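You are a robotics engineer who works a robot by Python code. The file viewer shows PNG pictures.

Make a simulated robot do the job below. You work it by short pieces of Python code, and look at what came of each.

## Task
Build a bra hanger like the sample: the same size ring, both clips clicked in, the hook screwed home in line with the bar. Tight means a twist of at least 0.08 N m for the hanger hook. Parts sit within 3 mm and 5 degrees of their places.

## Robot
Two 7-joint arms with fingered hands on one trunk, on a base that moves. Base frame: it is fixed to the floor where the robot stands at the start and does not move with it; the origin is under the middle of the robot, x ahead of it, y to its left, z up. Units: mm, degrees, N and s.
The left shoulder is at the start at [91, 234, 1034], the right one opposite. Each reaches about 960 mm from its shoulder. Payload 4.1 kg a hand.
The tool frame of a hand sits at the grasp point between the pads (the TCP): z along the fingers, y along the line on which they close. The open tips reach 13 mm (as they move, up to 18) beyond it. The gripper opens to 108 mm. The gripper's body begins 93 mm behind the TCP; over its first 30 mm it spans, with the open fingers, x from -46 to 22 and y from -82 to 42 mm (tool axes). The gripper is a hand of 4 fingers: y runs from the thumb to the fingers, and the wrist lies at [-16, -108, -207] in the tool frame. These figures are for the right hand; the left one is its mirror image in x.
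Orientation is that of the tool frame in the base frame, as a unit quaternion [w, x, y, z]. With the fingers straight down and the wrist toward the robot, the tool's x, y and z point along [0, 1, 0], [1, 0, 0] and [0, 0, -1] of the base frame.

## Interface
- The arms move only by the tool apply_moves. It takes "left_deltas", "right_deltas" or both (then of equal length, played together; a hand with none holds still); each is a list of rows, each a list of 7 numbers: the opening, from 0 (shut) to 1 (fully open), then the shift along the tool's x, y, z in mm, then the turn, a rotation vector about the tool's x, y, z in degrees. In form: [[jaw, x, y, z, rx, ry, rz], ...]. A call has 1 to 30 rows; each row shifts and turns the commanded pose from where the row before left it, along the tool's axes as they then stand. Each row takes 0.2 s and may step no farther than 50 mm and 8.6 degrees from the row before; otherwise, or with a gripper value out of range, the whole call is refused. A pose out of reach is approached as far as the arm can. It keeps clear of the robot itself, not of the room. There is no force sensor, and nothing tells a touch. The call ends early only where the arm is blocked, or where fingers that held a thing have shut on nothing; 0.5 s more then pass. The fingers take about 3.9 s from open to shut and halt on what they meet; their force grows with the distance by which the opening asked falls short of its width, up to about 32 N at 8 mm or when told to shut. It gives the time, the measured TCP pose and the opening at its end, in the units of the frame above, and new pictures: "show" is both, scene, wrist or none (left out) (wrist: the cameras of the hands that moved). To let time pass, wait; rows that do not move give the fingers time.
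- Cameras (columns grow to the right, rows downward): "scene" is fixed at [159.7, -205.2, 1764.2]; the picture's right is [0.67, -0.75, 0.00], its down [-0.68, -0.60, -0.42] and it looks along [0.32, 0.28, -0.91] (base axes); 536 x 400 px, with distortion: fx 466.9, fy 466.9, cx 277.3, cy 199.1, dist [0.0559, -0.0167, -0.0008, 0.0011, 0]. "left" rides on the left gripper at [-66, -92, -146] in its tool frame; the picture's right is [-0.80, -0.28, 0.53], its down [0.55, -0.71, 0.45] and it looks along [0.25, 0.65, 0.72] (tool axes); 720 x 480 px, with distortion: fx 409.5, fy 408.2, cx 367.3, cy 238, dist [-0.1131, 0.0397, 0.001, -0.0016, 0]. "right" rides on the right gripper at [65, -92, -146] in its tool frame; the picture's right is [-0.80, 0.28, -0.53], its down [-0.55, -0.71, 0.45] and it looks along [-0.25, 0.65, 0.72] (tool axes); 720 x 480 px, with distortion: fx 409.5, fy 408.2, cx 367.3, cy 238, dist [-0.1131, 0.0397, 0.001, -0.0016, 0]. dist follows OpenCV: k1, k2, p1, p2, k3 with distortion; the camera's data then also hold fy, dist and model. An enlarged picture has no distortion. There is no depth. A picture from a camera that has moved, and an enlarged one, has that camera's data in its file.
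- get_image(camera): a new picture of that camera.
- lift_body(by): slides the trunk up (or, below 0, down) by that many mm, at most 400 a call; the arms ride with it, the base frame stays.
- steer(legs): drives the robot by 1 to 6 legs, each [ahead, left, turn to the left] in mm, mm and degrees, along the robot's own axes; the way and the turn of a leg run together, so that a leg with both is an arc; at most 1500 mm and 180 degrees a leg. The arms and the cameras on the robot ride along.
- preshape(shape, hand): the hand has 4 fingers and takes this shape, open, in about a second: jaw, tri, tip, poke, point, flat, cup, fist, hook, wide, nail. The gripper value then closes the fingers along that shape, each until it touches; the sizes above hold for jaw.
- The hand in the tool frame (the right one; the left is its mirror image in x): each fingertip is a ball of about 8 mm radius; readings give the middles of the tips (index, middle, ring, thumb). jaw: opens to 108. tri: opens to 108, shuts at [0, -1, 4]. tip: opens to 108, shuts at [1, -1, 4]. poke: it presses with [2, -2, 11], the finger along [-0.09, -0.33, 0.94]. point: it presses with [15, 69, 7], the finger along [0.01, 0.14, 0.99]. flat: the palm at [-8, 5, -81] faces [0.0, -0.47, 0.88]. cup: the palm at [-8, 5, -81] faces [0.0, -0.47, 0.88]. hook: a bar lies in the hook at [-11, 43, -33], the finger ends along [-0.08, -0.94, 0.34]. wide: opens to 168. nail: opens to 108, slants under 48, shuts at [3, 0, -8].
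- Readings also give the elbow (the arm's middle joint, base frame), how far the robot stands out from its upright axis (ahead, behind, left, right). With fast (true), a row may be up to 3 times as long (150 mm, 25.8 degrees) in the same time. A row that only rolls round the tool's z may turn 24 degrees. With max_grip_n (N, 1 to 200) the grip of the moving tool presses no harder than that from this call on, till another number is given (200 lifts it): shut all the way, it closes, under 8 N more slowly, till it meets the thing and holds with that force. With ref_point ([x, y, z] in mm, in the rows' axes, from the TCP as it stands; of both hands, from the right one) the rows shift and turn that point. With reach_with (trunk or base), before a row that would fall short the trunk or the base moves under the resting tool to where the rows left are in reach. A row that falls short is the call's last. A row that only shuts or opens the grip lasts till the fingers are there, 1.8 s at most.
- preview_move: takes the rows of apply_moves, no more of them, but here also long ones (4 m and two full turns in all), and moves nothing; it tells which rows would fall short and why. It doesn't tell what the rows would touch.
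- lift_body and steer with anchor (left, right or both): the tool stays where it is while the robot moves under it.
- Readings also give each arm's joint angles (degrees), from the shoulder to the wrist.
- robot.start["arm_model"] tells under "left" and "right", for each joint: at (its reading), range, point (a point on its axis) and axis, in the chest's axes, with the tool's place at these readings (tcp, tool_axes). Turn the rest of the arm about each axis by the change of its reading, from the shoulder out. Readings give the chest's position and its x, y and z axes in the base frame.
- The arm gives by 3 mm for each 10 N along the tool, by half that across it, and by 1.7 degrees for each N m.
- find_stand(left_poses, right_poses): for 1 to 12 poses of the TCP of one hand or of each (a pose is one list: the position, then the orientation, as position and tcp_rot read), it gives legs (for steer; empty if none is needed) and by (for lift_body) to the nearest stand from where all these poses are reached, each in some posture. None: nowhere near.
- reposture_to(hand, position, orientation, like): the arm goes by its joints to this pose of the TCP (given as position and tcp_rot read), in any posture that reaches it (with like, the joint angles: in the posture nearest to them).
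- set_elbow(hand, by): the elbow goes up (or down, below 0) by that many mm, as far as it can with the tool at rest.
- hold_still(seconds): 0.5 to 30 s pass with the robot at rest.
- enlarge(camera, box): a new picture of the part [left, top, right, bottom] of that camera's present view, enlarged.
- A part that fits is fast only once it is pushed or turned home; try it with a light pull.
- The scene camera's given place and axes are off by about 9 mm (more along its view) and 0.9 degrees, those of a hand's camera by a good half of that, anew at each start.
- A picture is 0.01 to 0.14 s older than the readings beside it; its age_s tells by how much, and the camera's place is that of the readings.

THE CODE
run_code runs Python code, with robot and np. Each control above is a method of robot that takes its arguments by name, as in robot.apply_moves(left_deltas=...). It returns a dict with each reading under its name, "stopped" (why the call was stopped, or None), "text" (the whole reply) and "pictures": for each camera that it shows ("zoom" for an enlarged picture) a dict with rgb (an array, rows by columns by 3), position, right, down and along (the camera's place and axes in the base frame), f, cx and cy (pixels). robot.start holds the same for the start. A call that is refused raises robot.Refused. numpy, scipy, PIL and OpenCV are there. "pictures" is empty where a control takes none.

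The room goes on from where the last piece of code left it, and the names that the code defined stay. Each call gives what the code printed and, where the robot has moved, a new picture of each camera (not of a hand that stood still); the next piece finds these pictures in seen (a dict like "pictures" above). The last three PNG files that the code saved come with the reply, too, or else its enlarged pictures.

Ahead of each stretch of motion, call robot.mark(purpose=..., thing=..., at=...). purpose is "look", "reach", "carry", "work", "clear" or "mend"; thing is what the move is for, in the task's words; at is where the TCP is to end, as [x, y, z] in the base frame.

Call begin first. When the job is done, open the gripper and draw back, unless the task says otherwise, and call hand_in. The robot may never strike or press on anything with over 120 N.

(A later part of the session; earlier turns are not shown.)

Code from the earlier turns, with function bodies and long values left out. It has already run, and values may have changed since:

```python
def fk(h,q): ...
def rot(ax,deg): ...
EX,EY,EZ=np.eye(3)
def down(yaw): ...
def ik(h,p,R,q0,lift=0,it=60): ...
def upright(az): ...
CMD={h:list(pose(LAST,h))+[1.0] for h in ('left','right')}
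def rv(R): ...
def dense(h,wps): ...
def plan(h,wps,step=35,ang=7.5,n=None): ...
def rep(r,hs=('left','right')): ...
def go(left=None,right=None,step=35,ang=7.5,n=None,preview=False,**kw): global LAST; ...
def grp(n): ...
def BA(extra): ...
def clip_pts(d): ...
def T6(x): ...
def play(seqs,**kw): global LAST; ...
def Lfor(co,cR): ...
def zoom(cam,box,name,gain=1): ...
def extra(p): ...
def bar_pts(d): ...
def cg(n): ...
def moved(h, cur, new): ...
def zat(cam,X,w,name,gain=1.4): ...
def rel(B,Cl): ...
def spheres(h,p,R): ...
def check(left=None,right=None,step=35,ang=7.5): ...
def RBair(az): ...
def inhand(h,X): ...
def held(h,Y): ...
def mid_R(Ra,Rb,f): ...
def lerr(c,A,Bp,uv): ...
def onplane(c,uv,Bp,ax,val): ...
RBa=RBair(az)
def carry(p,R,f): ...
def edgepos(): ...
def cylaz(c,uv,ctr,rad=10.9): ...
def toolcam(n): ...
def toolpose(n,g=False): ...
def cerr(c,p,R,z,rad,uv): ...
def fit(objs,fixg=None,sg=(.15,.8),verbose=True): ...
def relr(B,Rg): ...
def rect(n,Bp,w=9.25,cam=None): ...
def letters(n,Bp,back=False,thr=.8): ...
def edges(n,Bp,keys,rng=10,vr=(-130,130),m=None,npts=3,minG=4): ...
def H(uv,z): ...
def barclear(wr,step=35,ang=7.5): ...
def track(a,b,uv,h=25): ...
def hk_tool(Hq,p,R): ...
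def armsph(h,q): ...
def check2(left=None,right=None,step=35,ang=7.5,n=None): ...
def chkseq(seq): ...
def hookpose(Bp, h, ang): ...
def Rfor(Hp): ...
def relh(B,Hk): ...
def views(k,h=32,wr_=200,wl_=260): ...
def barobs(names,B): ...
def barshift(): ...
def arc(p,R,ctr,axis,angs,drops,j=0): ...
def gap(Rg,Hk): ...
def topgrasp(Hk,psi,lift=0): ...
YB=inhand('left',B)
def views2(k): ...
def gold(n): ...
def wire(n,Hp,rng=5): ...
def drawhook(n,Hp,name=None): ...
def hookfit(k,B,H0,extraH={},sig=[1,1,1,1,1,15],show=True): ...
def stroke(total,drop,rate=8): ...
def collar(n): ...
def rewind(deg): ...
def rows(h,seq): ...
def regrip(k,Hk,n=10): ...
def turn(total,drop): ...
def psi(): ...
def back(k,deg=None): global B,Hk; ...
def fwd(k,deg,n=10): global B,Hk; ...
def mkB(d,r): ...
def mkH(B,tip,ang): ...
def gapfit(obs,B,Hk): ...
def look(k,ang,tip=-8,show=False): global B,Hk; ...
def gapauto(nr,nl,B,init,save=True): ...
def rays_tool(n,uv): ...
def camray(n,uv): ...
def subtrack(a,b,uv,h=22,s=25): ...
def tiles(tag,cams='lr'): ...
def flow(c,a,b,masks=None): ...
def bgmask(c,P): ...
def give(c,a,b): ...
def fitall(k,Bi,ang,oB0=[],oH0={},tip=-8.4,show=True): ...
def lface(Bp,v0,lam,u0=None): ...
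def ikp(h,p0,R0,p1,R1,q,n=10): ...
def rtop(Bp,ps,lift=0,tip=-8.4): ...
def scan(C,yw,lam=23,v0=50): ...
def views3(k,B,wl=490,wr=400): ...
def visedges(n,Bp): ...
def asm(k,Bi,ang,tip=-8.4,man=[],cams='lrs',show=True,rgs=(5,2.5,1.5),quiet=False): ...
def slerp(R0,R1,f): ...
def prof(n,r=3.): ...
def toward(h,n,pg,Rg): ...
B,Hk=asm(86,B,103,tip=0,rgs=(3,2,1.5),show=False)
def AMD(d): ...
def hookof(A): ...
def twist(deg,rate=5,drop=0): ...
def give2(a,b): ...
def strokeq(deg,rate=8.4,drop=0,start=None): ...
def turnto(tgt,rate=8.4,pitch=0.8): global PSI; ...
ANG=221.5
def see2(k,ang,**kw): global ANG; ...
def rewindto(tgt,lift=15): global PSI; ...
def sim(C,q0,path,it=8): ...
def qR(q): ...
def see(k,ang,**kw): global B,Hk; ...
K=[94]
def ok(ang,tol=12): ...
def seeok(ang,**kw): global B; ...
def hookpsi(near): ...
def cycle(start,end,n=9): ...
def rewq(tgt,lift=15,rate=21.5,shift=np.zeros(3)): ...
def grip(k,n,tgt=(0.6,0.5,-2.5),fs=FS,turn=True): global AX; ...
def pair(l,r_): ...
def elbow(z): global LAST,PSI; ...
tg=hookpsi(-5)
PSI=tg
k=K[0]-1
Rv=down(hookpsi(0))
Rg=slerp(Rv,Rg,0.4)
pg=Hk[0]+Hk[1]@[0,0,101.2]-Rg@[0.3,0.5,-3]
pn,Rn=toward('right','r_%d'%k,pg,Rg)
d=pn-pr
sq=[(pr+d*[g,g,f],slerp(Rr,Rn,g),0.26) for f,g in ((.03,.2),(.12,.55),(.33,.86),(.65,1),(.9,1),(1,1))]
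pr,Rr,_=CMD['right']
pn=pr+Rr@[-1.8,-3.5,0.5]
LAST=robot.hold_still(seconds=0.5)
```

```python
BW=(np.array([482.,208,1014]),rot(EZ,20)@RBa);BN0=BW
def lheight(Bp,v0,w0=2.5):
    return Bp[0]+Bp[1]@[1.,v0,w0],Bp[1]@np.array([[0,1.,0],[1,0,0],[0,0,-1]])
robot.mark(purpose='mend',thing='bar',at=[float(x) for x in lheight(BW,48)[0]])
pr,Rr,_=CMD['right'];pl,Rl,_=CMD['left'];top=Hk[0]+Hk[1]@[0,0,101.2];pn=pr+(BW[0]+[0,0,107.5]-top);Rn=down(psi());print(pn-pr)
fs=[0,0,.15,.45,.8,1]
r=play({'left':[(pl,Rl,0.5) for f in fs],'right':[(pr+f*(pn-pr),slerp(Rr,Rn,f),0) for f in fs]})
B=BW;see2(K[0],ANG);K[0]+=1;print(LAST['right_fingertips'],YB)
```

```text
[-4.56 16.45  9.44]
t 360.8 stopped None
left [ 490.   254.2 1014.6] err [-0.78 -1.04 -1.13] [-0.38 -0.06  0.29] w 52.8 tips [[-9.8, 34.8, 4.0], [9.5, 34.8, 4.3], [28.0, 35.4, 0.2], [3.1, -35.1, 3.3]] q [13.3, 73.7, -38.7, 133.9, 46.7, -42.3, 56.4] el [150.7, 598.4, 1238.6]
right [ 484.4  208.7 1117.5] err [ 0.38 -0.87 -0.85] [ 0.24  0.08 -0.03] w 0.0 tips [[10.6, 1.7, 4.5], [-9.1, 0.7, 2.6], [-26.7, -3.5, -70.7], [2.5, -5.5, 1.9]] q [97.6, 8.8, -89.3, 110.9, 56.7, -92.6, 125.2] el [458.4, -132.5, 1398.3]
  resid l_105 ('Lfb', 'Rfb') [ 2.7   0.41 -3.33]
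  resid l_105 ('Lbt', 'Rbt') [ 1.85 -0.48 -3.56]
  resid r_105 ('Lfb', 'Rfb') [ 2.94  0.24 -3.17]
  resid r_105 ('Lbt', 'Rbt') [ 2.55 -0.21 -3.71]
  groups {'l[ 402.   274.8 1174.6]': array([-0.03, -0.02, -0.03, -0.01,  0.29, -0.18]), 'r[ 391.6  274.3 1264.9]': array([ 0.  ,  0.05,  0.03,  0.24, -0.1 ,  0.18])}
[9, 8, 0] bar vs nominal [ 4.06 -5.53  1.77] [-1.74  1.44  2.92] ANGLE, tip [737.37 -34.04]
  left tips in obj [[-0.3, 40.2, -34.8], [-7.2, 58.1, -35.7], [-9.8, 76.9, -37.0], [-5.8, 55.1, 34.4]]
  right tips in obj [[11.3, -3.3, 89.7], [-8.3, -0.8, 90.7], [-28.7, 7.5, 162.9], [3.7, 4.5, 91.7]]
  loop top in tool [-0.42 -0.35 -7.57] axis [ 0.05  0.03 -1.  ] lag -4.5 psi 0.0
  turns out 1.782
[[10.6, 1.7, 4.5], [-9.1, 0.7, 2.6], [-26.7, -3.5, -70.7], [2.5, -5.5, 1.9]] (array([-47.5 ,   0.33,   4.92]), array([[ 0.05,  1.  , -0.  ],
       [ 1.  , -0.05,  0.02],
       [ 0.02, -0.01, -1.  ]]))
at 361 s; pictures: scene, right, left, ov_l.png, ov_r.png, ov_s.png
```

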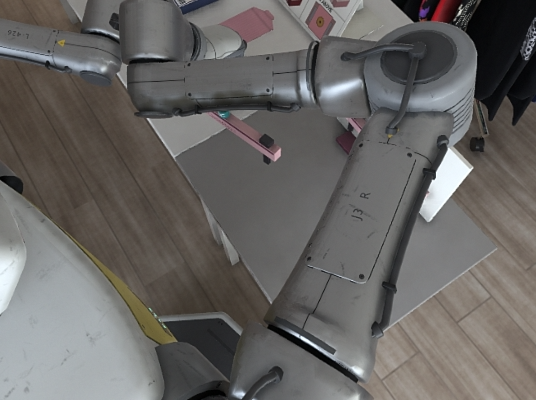

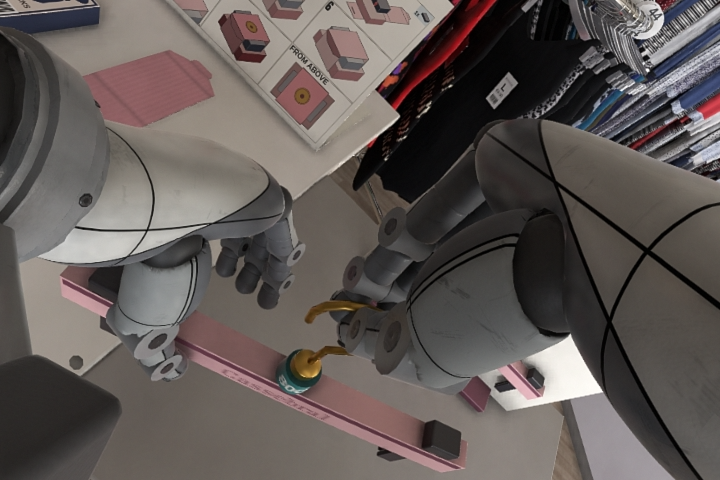

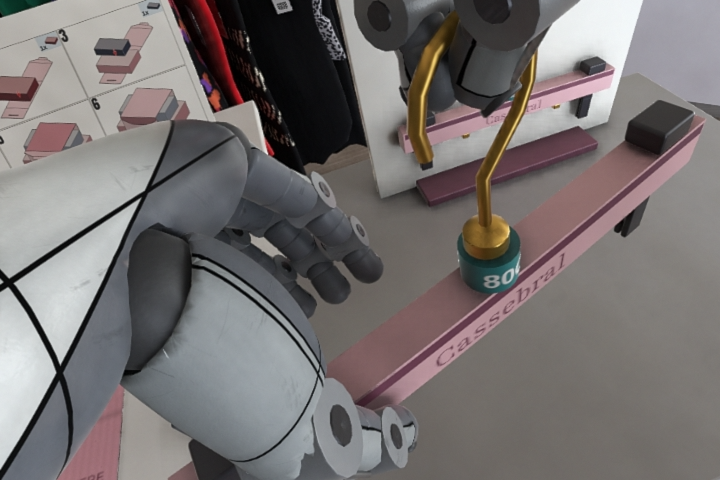

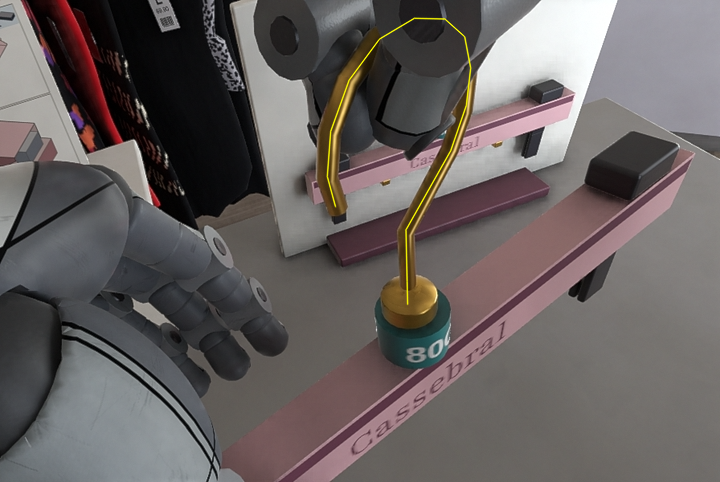

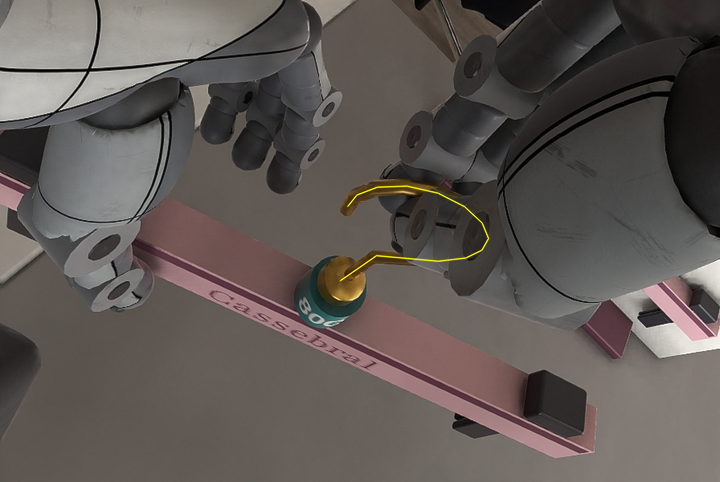

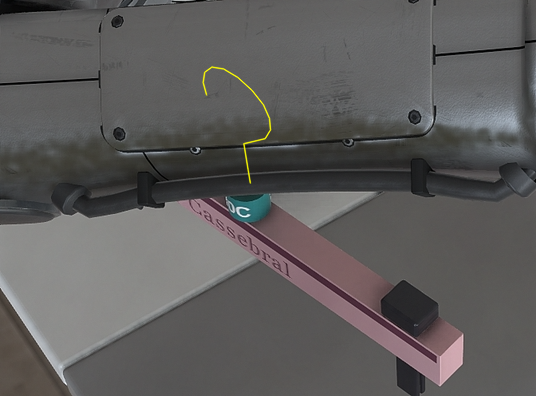

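```python
man=[('s_105',{'Rft':(440,350),'Rbt':(463,335),'Rfb':(440,386),'Rbb':(463,371)}),('r_105',{'Rft':(594,450),'Rbt':(596,406)}),('l_105',{'Rft':(694,153)})]
B,Hk=asm(105,(BW[0]+BW[1]@[4,-5,2],BW[1]@rot(EX,11)),724,tip=0,man=man,show=False);ANG=float(B[2][0])
pl,Rl,_=CMD['left'];a0=B[1].T@(pl-B[0]);Q0=B[1].T@Rl;pg,Rg=lheight(B,48,2.5);a2=B[1].T@(pg-B[0])+[0,0,16];Q2=B[1].T@Rg;a1=np.array([18,54,16.]);print(a0,a2)
sl=[];cl=[]
for f in prof(16,4):
    a=(1-f)**2*a0+2*f*(1-f)*a1+f*f*a2;Q=slerp(Q0,Q2,f);sl.append((B[0]+B[1]@a,B[1]@Q,0.5))
    t=a+np.array([[-9,35,4],[10,35,4],[28,35,0],[4,-35,2]])@Q.T;cl.append((np.linalg.norm(np.maximum(0,np.abs(t[:,[0,2]])-[12.9,9.25]),axis=1)-8).min())
print(np.round(cl));chkseq({'left':sl,'right':[tuple(CMD['right'])]*len(sl)})
print(robot.preview_move(left_deltas=rows('left',sl))['text']);print(np.linalg.norm(np.array(rows('left',sl))[:,4:],axis=1).max())
q=LAST['left_joint angles']
for p,R,_ in sl: q,e,mg,el=ik('left',p,R,q,330,it=8)
c,rd=armsph('left',q);print(q.round(),np.c_[c,rd].round())
```

```text
resid s_105 Rft [-0.06  3.93]
  resid s_105 Rbt [ 0.45 -0.51]
  resid s_105 Rfb [-0.06  0.81]
  resid s_105 Rbb [ 0.15 -3.58]
  resid r_105 Rft [-0.2   0.78]
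  groups {'l[ 402.   274.8 1174.6]': array([-0.09,  0.02,  0.02, -1.09,  2.2 , -1.09]), 'r[ 391.6  274.3 1264.9]': array([-0.07, -0.17,  0.16, -0.95, -0.2 , -0.67])}
[9, 8, 0] bar vs nominal [ 2.75 -4.36  4.79] [13.16  3.03  3.15] ANGLE, tip [740.73  78.54]
  left tips in obj [[1.8, 30.1, -45.4], [-5.0, 47.3, -51.0], [-7.3, 65.0, -57.2], [-4.9, 62.5, 17.6]]
  right tips in obj [[9.4, -5.9, 90.8], [-8.4, 2.7, 91.5], [-25.3, 18.6, 163.4], [4.6, 4.0, 92.6]]
  loop top in tool [ 0.26  0.47 -6.57] axis [ 0.06  0.05 -1.  ] lag -22.8 psi 0.0
[  2.34  50.03 -16.01] [ 1.  48.  18.5]
[ 0.  3.  5.  9. 11. 13. 13. 13. 14. 14. 13. 13. 13. 14. 14. 14.]
hands / hand-bar / arm-bar / joint margin / board / table
[[ 37  44  46  45  43  44  43  41  40  41  44  48  53  55  57  58]
 [ 57  57  57  58  59  57  55  54  53  52  53  53  54  55  56  57]
 [169 172 177 183 191 194 198 201 203 206 209 212 215 218 220 221]
 [ 24  26  27  28  29  29  29  30  30  30  30  30  30  30  30  30]
 [252 252 252 252 252 252 252 252 252 252 252 252 252 252 252 252]
 [326 326 326 326 326 326 326 326 326 326 326 326 326 326 326 326]]
[106.   9. -94. 111.  62. -85. 129.]
every row is in reach
left fingertips at the last pose, as now bent (base frame): [[462.0, 245.0, 1052.0], [461.0, 264.0, 1051.0], [457.0, 282.0, 1050.0], [457.0, 253.0, 981.0]]
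7.204445726915428
[-26. -21.   6. 105. -31.  48.  23.] [[ 243.  256.  920.   55.]
 [ 254.  214.  907.   55.]
 [ 264.  180.  897.   52.]
 [ 219.  163.  911.   48.]
 [ 173.  152.  927.   48.]
 [ 126.  145.  945.   48.]
 [  79.  140.  963.   50.]
 [  15.  132.  987.   55.]
 [ -42.  101. 1003.   65.]]
at 361 s; pictures: scene
```

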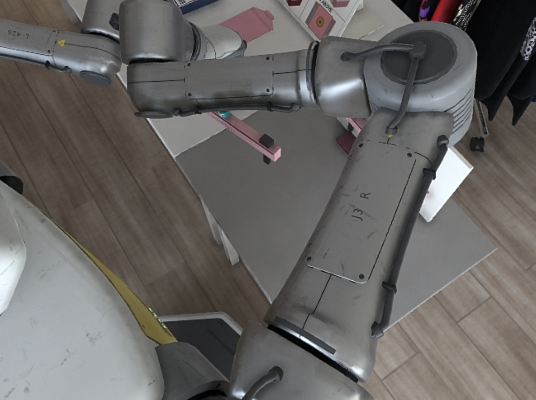

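```python
top=Hk[0]+Hk[1]@[0,0,101.2];pr,Rr,_=CMD['right'];dP=np.array([-4,14,0.])
sl=[];sr=[]
for f in prof(17,4):
    D=rot(EZ,-25*f);Bf=(top+f*dP+D@(B[0]-top),D@B[1])
    a=(1-f)**2*a0+2*f*(1-f)*a1+f*f*a2;Q=slerp(Q0,Q2,f);sl.append((Bf[0]+Bf[1]@a,Bf[1]@Q,0.5));sr.append((top+f*dP+D@(pr-top),D@Rr,0))
chkseq({'left':sl,'right':sr})
pv=robot.preview_move(left_deltas=rows('left',sl),right_deltas=rows('right',sr))['text'];print(pv[:60],np.linalg.norm(np.array(rows('left',sl))[:,4:],axis=1).max())
q=LAST['left_joint angles']
for p,R,_ in sl: q,e,mg,el=ik('left',p,R,q,330,it=8)
print(q.round(),el.round(),[pair(a,b) for a,b in zip(sl,sr)])
```

```text
hands / hand-bar / arm-bar / joint margin / board / table
[[ 37  43  46  45  43  43  44  41  40  40  42  45  49  53  55  57  58]
 [ 57  57  57  58  58  57  56  54  53  53  52  53  53  54  55  56  57]
 [169 172 176 183 190 193 196 200 202 204 207 210 213 216 219 221 222]
 [ 24  25  26  26  27  27  27  27  27  27  26  26  25  24  24  23  23]
 [252 253 253 254 255 256 257 258 259 260 261 262 263 264 264 265 265]
 [326 326 326 326 326 326 326 326 326 326 326 326 326 326 326 326 326]]
[116.   0. -97. 100.  83. -87. 147.]
every row is in reach
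left fingertips at the last pose, as n 6.279780745452322
[-22.  15.  -8. 103.  -7.  47.  26.] [-46. 325. 989.] [(39, (13, 9)), (45, (13, 9)), (46, (8, 0)), (45, (8, 1)), (43, (8, 1)), (43, (8, 1)), (44, (3, 1)), (41, (3, 1)), (40, (3, 1)), (40, (3, 1)), (42, (3, 1)), (45, (3, 1)), (49, (3, 1)), (53, (2, 1)), (55, (2, 1)), (57, (2, 1)), (58, (2, 1))]
at 361 s; pictures: scene
```

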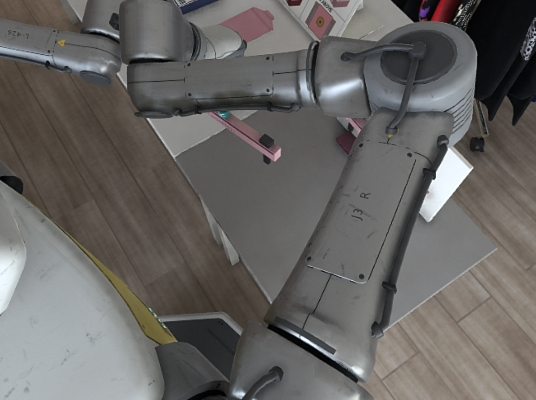

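```python
robot.mark(purpose='reach',thing='bar',at=[float(x) for x in sl[-1][0]])
r=play({'left':sl,'right':sr});PSI=psi()
BW=(np.array([Bf[0][0],Bf[0][1],1016]),rot(EZ,8)@RBa);BN0=BW;print(BW[0])
def see(k,ang,**kw):
    global B,Hk
    zat('right',BW[0]+BW[1]@[60,0,0],440,'r_%s'%k,1.4);zoom('left',[230,40,720,400],'l_%s'%k,1.5);zat('scene',BW[0]+BW[1]@[40,-20,0],140,'s_%s'%k,1.2)
    B,Hk=asm(k,B,ang,tip=0,**kw)
B=Bf;see2(K[0],730);K[0]+=1
```

```text
t 365.0 stopped None
left [ 472.1  273.2 1016.9] err [-0.42  0.03  0.39] [-0.45 -0.15  0.14] w 52.7 tips [[-9.8, 34.8, 4.0], [9.5, 34.8, 4.3], [28.0, 35.4, 0.2], [3.1, -35.1, 3.3]] q [-21.5, 15.4, -9.8, 102.2, -4.7, 47.2, 23.5] el [-52.1, 330.8, 995.2]
right [ 480.8  222.1 1118.4] err [ 1.13 -0.91  0.05] [ 0.16 -0.04 -0.09] w 0.0 tips [[10.6, 1.7, 4.5], [-9.1, 0.7, 2.6], [-26.7, -3.5, -70.7], [2.5, -5.5, 1.9]] q [104.8, 0.9, -89.7, 100.3, 73.6, -98.6, 145.5] el [439.0, -74.2, 1423.4]
[ 470.74  221.75 1016.  ]
  resid l_106 ('k1', 'k2') [-0.53]
  groups {'l[305.2 266.3 937.1]': array([-0.11, -0.02, -0.04, -1.66,  0.29, -1.35]), 'r[ 424.8  321.8 1263.8]': array([ 0.08,  0.06, -0.03,  0.48,  0.32, -0.59])}
[15, 13, 3] bar vs nominal [ 2.3  -0.2  -0.19] [0.47 3.64 2.77] ANGLE, tip [724.59 -16.85]
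  left tips in obj [[33.6, 38.6, 16.7], [33.5, 57.9, 16.3], [33.9, 76.4, 20.3], [-36.4, 50.9, 16.8]]
  right tips in obj [[10.5, -4.3, 89.4], [-9.0, -0.9, 90.2], [-29.3, 10.4, 162.0], [3.2, 3.9, 91.1]]
  loop top in tool [ 0.34 -0.56 -8.06] axis [ 0.05  0.06 -1.  ] lag -7.0 psi -25.0
  turns out 1.746
at 366 s; pictures: scene, right, left, ov_l.png, ov_r.png, ov_s.png
```

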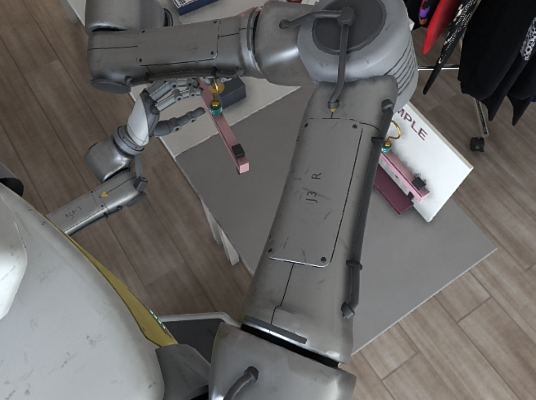

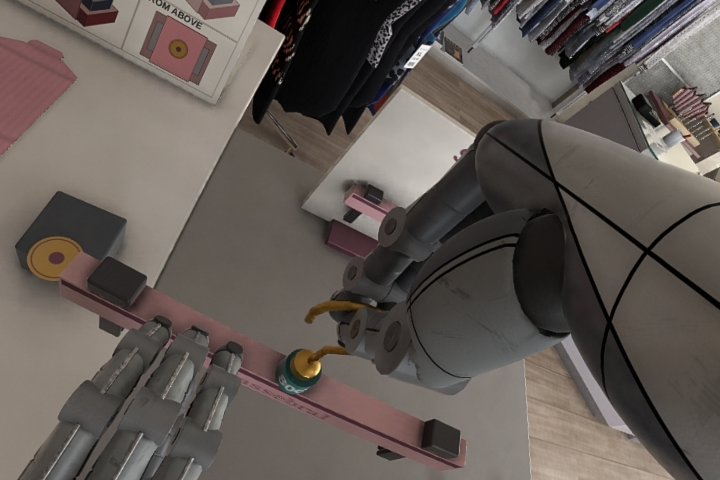

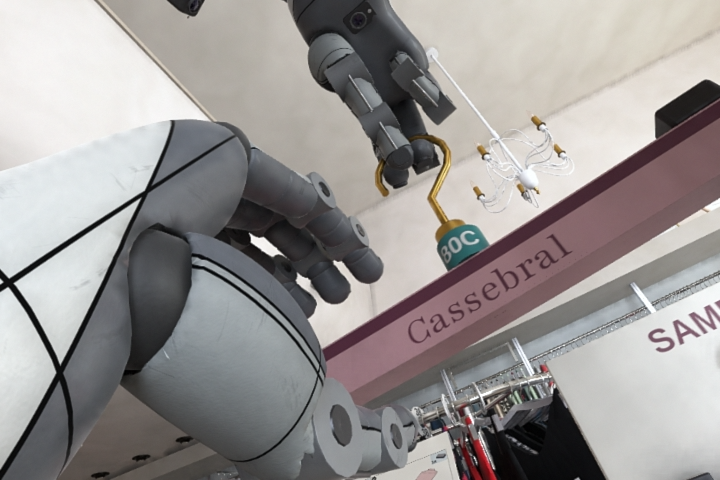

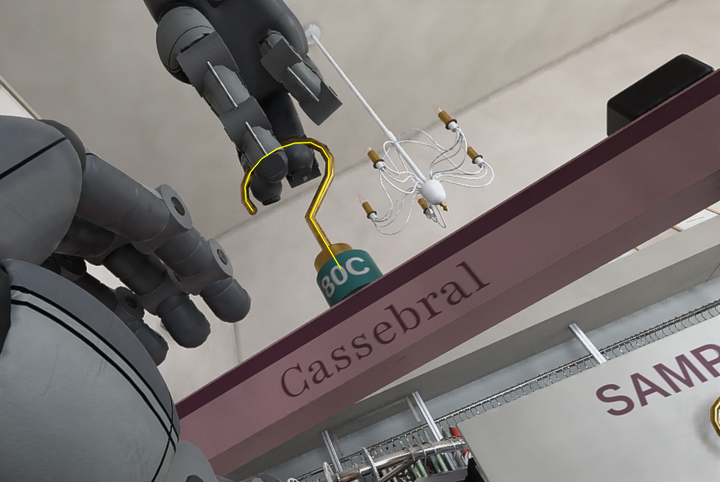

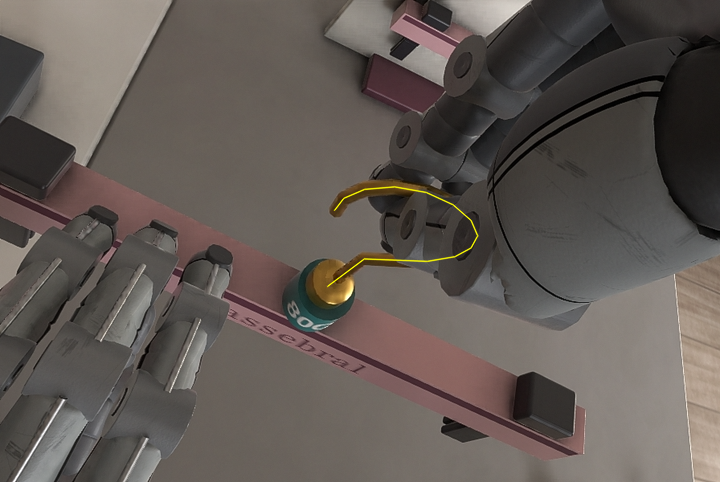

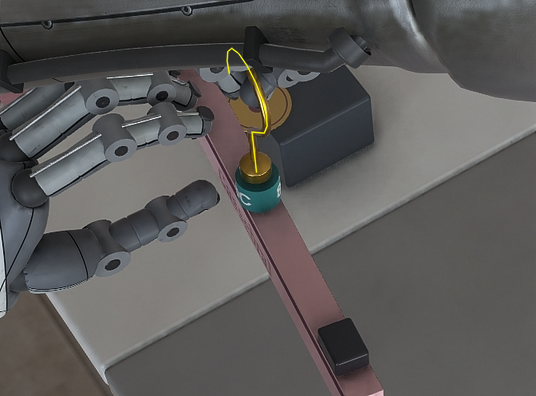

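```python
pg,Rg=lheight(B,52,2.8);Rg=rot(B[1][:,0],-4)@Rg
pn,Rn=toward('left','l_106',pg,Rg);pl,Rl,_=CMD['left'];print(BW[1].T@(pn-pl),rv(Rl.T@Rn))
robot.mark(purpose='reach',thing='bar',at=[float(x) for x in pn])
r=play({'left':[(pl+f*(pn-pl),slerp(Rl,Rn,f),0.36) for f in prof(5,2.5)]})
see2(K[0],ANG,show=False);K[0]+=1
p,R=toolpose('l_%d'%(K[0]-1),True);t=(np.array(LAST['left_fingertips'])@R.T+p-B[0])@B[1];assert np.abs(t[:,2]).max()<4.5
pn=pn-B[1]@[0,0,t[:,2].mean()+0.3]
r=play({'left':[(pn,Rn,0.28),(pn,Rn,0)]},max_grip_n=200)
see2(K[0],ANG);K[0]+=1
```

```text
[  0.97   4.14 -17.66] [ 0.4  -3.66  0.47]
t 367.6 stopped None
left [ 488.7  270.8 1017.1] err [-1.69  0.79 -0.39] [-0.4  -0.32  0.13] w 38.6 tips [[-9.5, 26.8, 4.4], [9.6, 27.2, 3.5], [27.9, 28.1, 0.0], [1.9, -28.4, 3.3]] q [-18.3, 18.3, -10.8, 99.9, -4.2, 47.6, 25.8] el [-28.4, 350.7, 993.4]
  resid l_107 ('k1', 'k2') [-0.57]
  groups {'l[323.2 275.  937.9]': array([-0.11, -0.  , -0.04, -1.39, -0.14, -1.38]), 'r[ 424.8  321.8 1263.9]': array([ 0.11,  0.05,  0.03,  0.08,  0.45, -0.45])}
[15, 13, 4] bar vs nominal [ 2.02  0.24 -0.05] [0.49 3.76 2.66] ANGLE, tip [724.57 -23.32]
  left tips in obj [[28.1, 42.6, -0.6], [28.5, 61.7, -1.0], [29.3, 80.2, 1.2], [-27.1, 54.0, -0.5]]
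  right tips in obj [[10.5, -4.3, 89.4], [-8.9, -0.8, 90.2], [-29.1, 10.7, 162.0], [3.3, 4.0, 91.1]]
  loop top in tool [ 0.26 -0.45 -8.05] axis [ 0.05  0.07 -1.  ] lag -7.0 psi -25.0
  turns out 1.746
t 370.0 stopped None
left [ 490.   270.7 1016.9] err [-0.45  0.72 -0.58] [-0.41 -0.14  0.18] w 23.9 tips [[-9.1, 19.2, 4.3], [8.5, 20.0, 2.6], [28.4, 20.1, 0.0], [-0.3, -16.6, 2.8]] q [-18.2, 18.2, -10.8, 99.8, -4.2, 47.7, 25.7] el [-28.4, 350.7, 993.4]
  resid l_108 ('k1', 'k2') [-0.5]
  groups {'l[324.8 274.8 937.4]': array([ 0.06, -0.13, -0.04, -1.48,  0.21, -2.22]), 'r[ 424.9  321.7 1264.2]': array([-0.09, -0.05, -0.05,  0.22, -0.14, -1.51])}
[16, 12, 3] bar vs nominal [ 4.02  0.33 -0.01] [2.64 4.02 2.11] ANGLE, tip [725.11  71.65]
  left tips in obj [[17.6, 43.3, -3.1], [18.3, 61.0, -3.3], [18.2, 81.0, -2.8], [-18.2, 51.9, -2.9]]
  right tips in obj [[11.5, -3.9, 88.3], [-7.4, 1.6, 88.8], [-26.8, 12.8, 161.3], [4.6, 4.7, 90.1]]
  loop top in tool [-0.82  0.66 -9.  ] axis [ 0.04  0.07 -1.  ] lag -9.7 psi -25.0
  turns out 1.748
at 370 s; pictures: scene, left, ov_l.png, ov_r.png, ov_s.png
```

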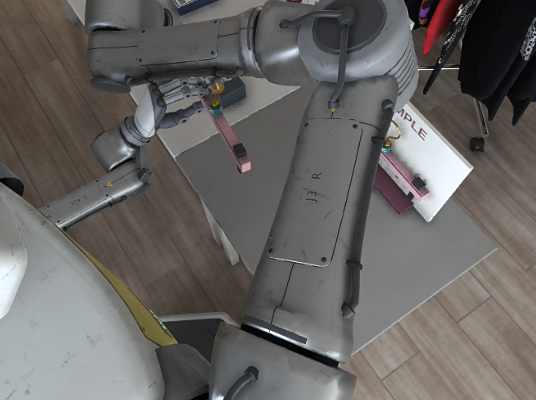

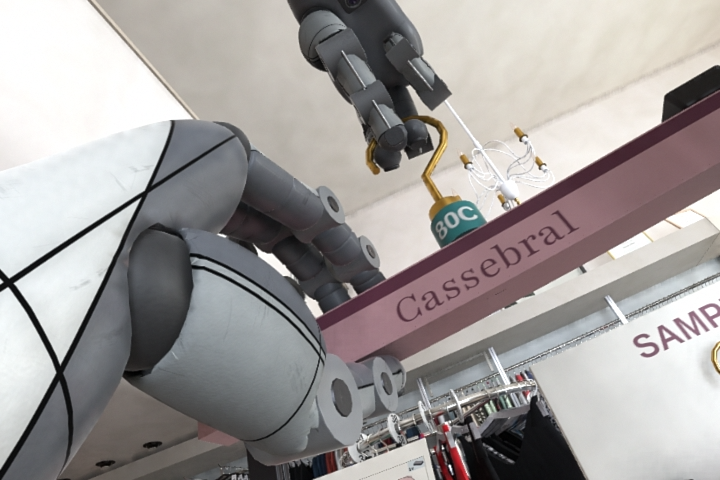

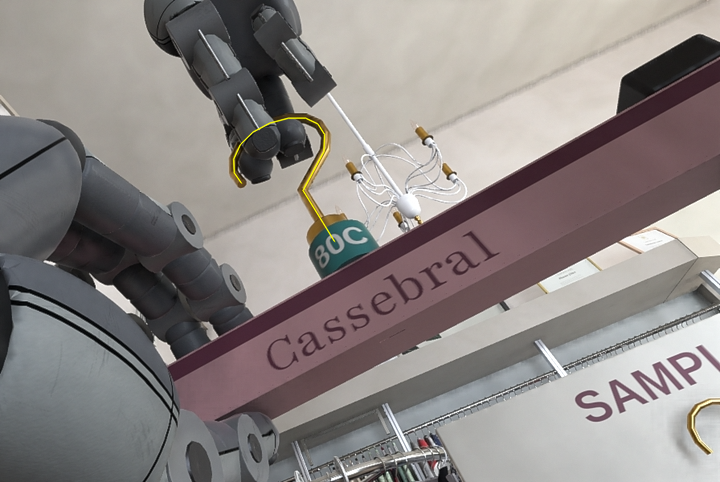

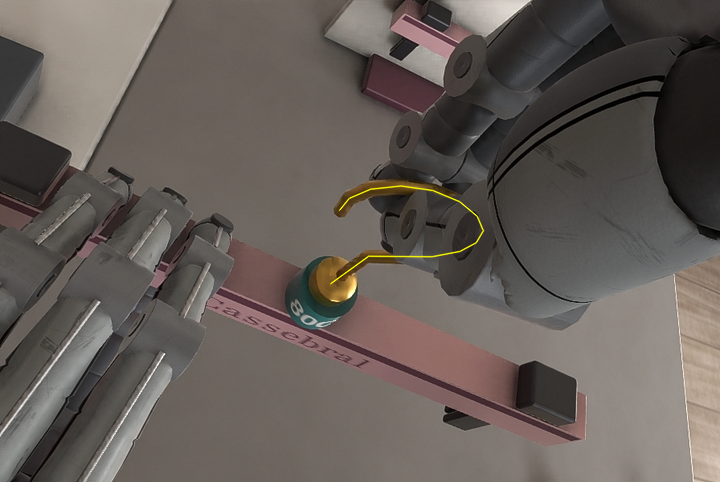

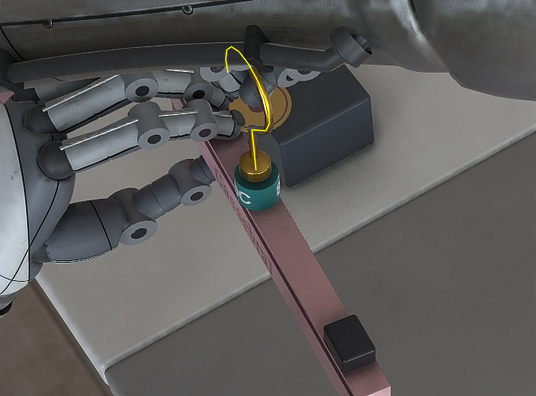

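```python
def simq(q0,P,ps0,ps1,dz=0):
    q=np.array(q0,float);m=-200;em=0;L=np.arange(ps0,ps1,4.)
    for i,ps in enumerate(L):
        q,e,mg,el=ik('right',np.array(P)+[0,0,dz*min(1,i/15)],down(ps),q,330,it=3);m=max(m,q[5]);em=max(em,el[2])
    return round(m),round(em),q.round()
print('flip',simq([108.1,-0.1,-91.4,97.8,81.6,-98.2,153.7],(482,214,1115),-35,188))
print('none',simq([104.3,10.6,-94.1,113.5,58.7,-84,126],(478,209,1122),6,188))
for dz in (0,15,30): print('now',dz,simq(LAST['right_joint angles'],CMD['right'][0],-25,188,dz))
```

```text
flip (89, 1578, array([ 121.,  -11., -147.,   50.,   18.,   89.,   28.]))
none (-14, 1523, array([  96.,   -1.,  -72.,   61.,  126.,  -99., -102.]))
now 0 (-15, 1510, array([  96.,   -5.,  -71.,   55.,  125., -101., -105.]))
now 15 (-22, 1496, array([  97.,   -5.,  -69.,   56.,  125., -102., -104.]))
now 30 (-27, 1486, array([  98.,   -4.,  -67.,   56.,  124., -104., -103.]))
at 370 s; pictures: none, as the robot has not moved
```

```python
top=Hk[0]+Hk[1]@[0,0,101.2];Rt=rot(EZ,10)@RBa@rot(EZ,1.5)@rot(EY,0.5);D=Rt@B[1].T;dz=np.array([0,0,20.]);Bt=(top+dz+D@(B[0]-top),Rt)
AX=np.array([0,0.3,0]);sq=strokeq(PSI-186,8.4,-2.0);fs=list(prof(8,3))+[1]*(len(sq)-8)
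sq=[(p+f*dz,R,j) for (p,R,j),f in zip(sq,fs)];sl=[]
for f in fs:
    Df=slerp(np.eye(3),D,f);sl.append((top+f*dz+Df@(CMD['left'][0]-top),Df@CMD['left'][1],0))
p,R=toolpose('l_108',True);YB=(R.T@(B[0]-p),R.T@B[1])
chkseq({'left':sl,'right':sq})
pv=robot.preview_move(left_deltas=rows('left',sl),right_deltas=rows('right',sq))['text'];assert 'every row' in pv,pv
robot.mark(purpose='mend',thing='hook',at=[float(x) for x in sq[-1][0]])
r=play({'left':sl,'right':sq});d=186-PSI;PSI=186
BW=(Bt[0],rot(EZ,10)@RBa);BN0=BW
B=BW;see2(K[0],ANG+d-10);K[0]+=1
```

```text
hands / hand-bar / arm-bar / joint margin / board / table
[[ 58  59  62  64  63  61  59  57  55  54  52  51  51  50  50  50  51  52  53  54  56  57  59  61  63  65  65  64]
 [ 57  57  57  57  58  58  58  58  58  58  58  58  58  58  58  58  58  59  59  59  59  59  60  60  60  60  60  60]
 [233 228 221 214 208 202 197 192 189 187 187 188 192 198 208 220 229 237 240 240 240 240 241 241 241 241 242 242]
 [ 21  25  28  30  33  31  30  29  29  29  30  31  32  34  36  39  43  42  39  37  34  31  29  24  20  15  13  12]
 [265 265 264 263 263 263 264 266 268 271 274 279 284 289 294 289 285 282 279 276 274 273 273 273 274 275 277 278]
 [327 330 333 337 340 343 346 347 347 347 347 347 347 347 347 348 348 348 348 348 348 348 348 348 348 348 348 348]]
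[  97.   -4.  -67.   56.  123. -103. -102.]
t 376.1 stopped None
left [ 498.4  268.  1036.9] err [ 0.73 -0.32 -0.85] [-0.25 -0.14 -0.11] w 22.3 tips [[-7.5, 19.2, 4.4], [10.1, 19.2, 3.1], [27.0, 19.3, 0.3], [0.7, -17.6, 2.0]] q [-16.4, 18.1, -10.6, 100.0, -3.8, 49.2, 25.6] el [-14.0, 347.7, 993.5]
right [ 479.   222.  1140.3] err [-1.24 -0.91 -0.05] [-0.25  0.07 -0.16] w 0.0 tips [[10.3, 2.2, 3.4], [-8.9, -0.5, 3.0], [-26.7, -3.5, -70.7], [2.5, -5.5, 1.9]] q [99.9, -3.0, -74.0, 56.5, 129.9, -99.3, -104.7] el [433.6, -56.2, 1394.3]
  resid l_109 ('k4', 'k5') [0.49]
  resid l_109 ('Lft', 'Rft') [-0.27 -0.36 -0.49]
  resid r_109 ('cone', 'elb') [0.47]
  resid r_109 ('k8', 'k9') [0.45]
  groups {'l[336.6 272.6 948.3]': array([-0.12,  0.1 , -0.09, -1.36,  0.64, -1.1 ]), 'r[ 579.2  168.3 1286.1]': array([ 0.15, -0.26, -0.1 ,  0.01, -1.06, -0.69])}
[15, 14, 4] bar vs nominal [ 0.83 -1.11 -1.5 ] [1.09 0.59 3.15] ANGLE, tip [924.22  25.86]
  left tips in obj [[18.6, 43.6, -4.1], [19.0, 61.2, -5.1], [19.5, 78.4, -4.5], [-18.0, 52.9, -3.1]]
  right tips in obj [[11.1, -2.3, 88.8], [-8.1, -0.3, 90.0], [-23.1, -0.2, 164.4], [3.1, 5.1, 90.9]]
  loop top in tool [-1.19 -0.86 -8.46] axis [-0.04 -0.03 -1.  ] lag 1.9 psi -174.0
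  turns out 2.301
at 376 s; pictures: scene, right, left, ov_l.png, ov_r.png, ov_s.png
```

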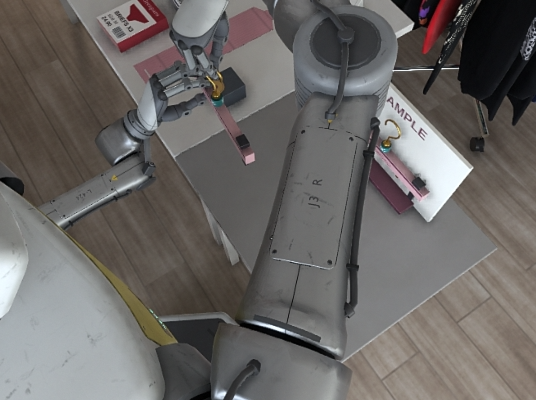

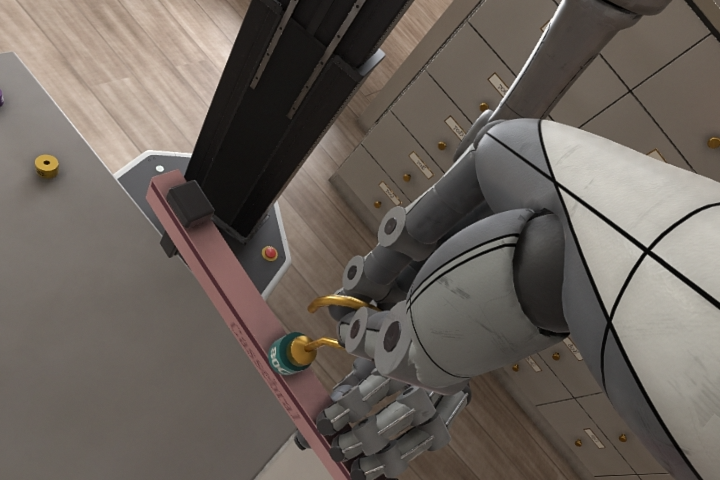

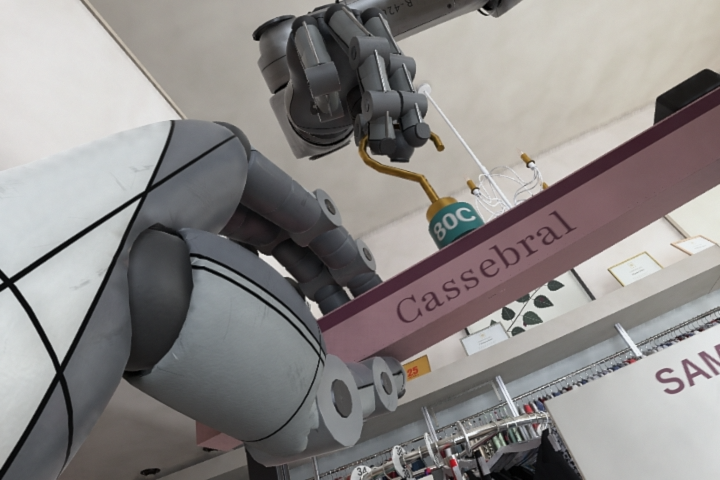

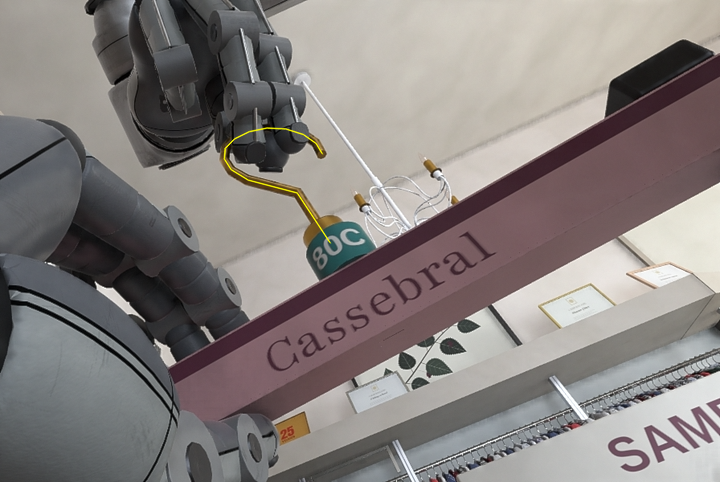

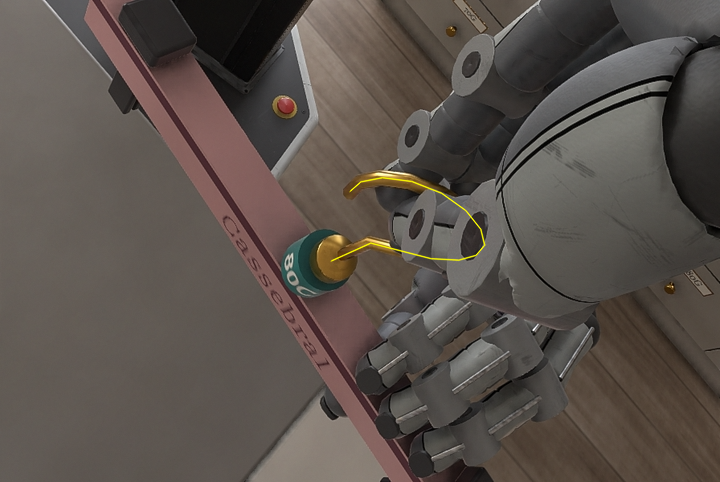

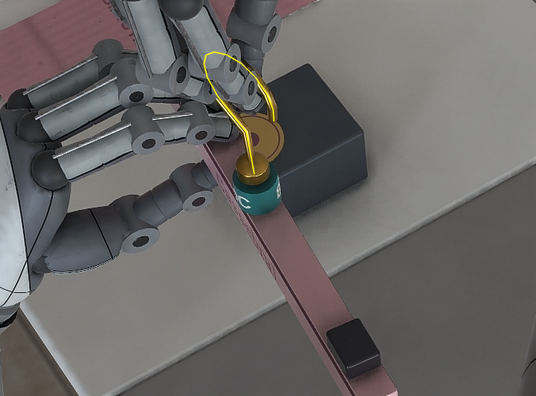

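```python
def ltips(k):
    p,R=toolpose('l_%s'%k,True);return (np.array(LAST['left_fingertips'])@R.T+p-B[0])@B[1]
def ok(ang,tol=20):
    assert abs(ANG-ang)<tol and np.abs(BW[1].T@(B[0]-BW[0])).max()<7 and np.abs(rv(BW[1].T@B[1])).max()<6 and np.abs(ltips(K[0]-1)[:,2]).max()<7,'check'
def topz():
    p,R=toolpose('r_%d'%(K[0]-1),True);return (R.T@(Hk[0]+Hk[1]@[0,0,101.2]-p))[2]
def cycle(start,end,n=9,z=-3.5):
    rewindto(hookpsi(start),16.5-topz());seeok(ANG,show=False)
    grip(K[0]-1,n,(0.3,-0.3,z))
    if end>start:
        m=simq(LAST['right_joint angles'],CMD['right'][0],psi(),end);print(m);assert m[0]<-8
    d=turnto(end);seeok(ANG-d+5*np.sign(d))
cycle(5,190)
```

```text
t 380.4 stopped None
right [ 479.3  222.3 1166.2] err [-0.94 -0.61  0.89] [ 0.41 -0.23 -0.09] w 23.9 tips [[8.9, 19.1, 4.7], [-8.8, 19.3, 3.6], [-26.8, -8.5, -58.7], [-1.0, -20.0, 2.7]] q [110.3, 11.0, -91.4, 111.7, 65.5, -82.9, 124.9] el [443.9, -121.0, 1485.0]
  rate 21.5
[20, 16, 2] bar vs nominal [-0.16 -0.8  -0.88] [ 0.31 -0.01  2.51] ANGLE, tip [925.41 -13.26]
  left tips in obj [[18.1, 44.3, -1.6], [18.7, 61.5, -3.8], [19.0, 78.6, -3.0], [-18.3, 52.7, -1.8]]
  right tips in obj [[-6.2, 17.7, 115.4], [11.6, 17.7, 115.7], [32.0, -11.5, 176.6], [3.4, -21.5, 116.2]]
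  loop top in tool [ 1.93  1.22 18.27] axis [ 0.04  0.02 -1.  ] lag -0.6 psi 4.1
  turns out 2.304
grip [ 1.63  1.52 21.77] -0.6
t 383.1 stopped None
right [ 482.2  225.1 1145.1] err [0.55 0.46 1.56] [ 0.17 -0.16 -0.21] w 0.0 tips [[10.2, 4.1, 5.3], [-10.5, 4.6, 4.4], [-26.8, -8.5, -58.7], [0.8, -8.1, 2.5]] q [108.5, 9.6, -93.2, 110.6, 63.1, -82.0, 125.0] el [448.3, -117.8, 1466.5]
(-21, 1507, array([  98.,   -5.,  -68.,   54.,  125., -105., -106.]))
t 388.6 stopped None
right [ 481.8  224.8 1143.3] err [ 0.82 -0.36 -0.65] [-0.01  0.16 -0.43] w 0.0 tips [[8.3, 5.1, 4.5], [-8.5, 2.2, 4.0], [-27.1, -3.3, -71.1], [1.5, -7.2, 3.9]] q [101.1, -4.6, -74.6, 53.5, 130.4, -101.7, -109.0] el [430.5, -48.5, 1397.2]
[15, 15, 4] bar vs nominal [ 1.19  0.16 -0.97] [1.07 1.41 3.53] ANGLE, tip [1104.5    25.19]
  left tips in obj [[18.3, 43.9, -1.9], [18.4, 60.5, -3.6], [19.7, 78.1, -3.6], [-17.9, 52.9, -2.7]]
  right tips in obj [[-7.9, 5.7, 90.7], [9.1, 4.4, 91.9], [25.0, 4.1, 167.9], [-0.0, -5.9, 92.1]]
  loop top in tool [ 0.6  -1.82 -5.41] axis [-0.04 -0.05 -1.  ] lag 5.2 psi -170.0
  turns out 2.801
at 389 s; pictures: scene, right, left, ov_l.png, ov_r.png, ov_s.png
```

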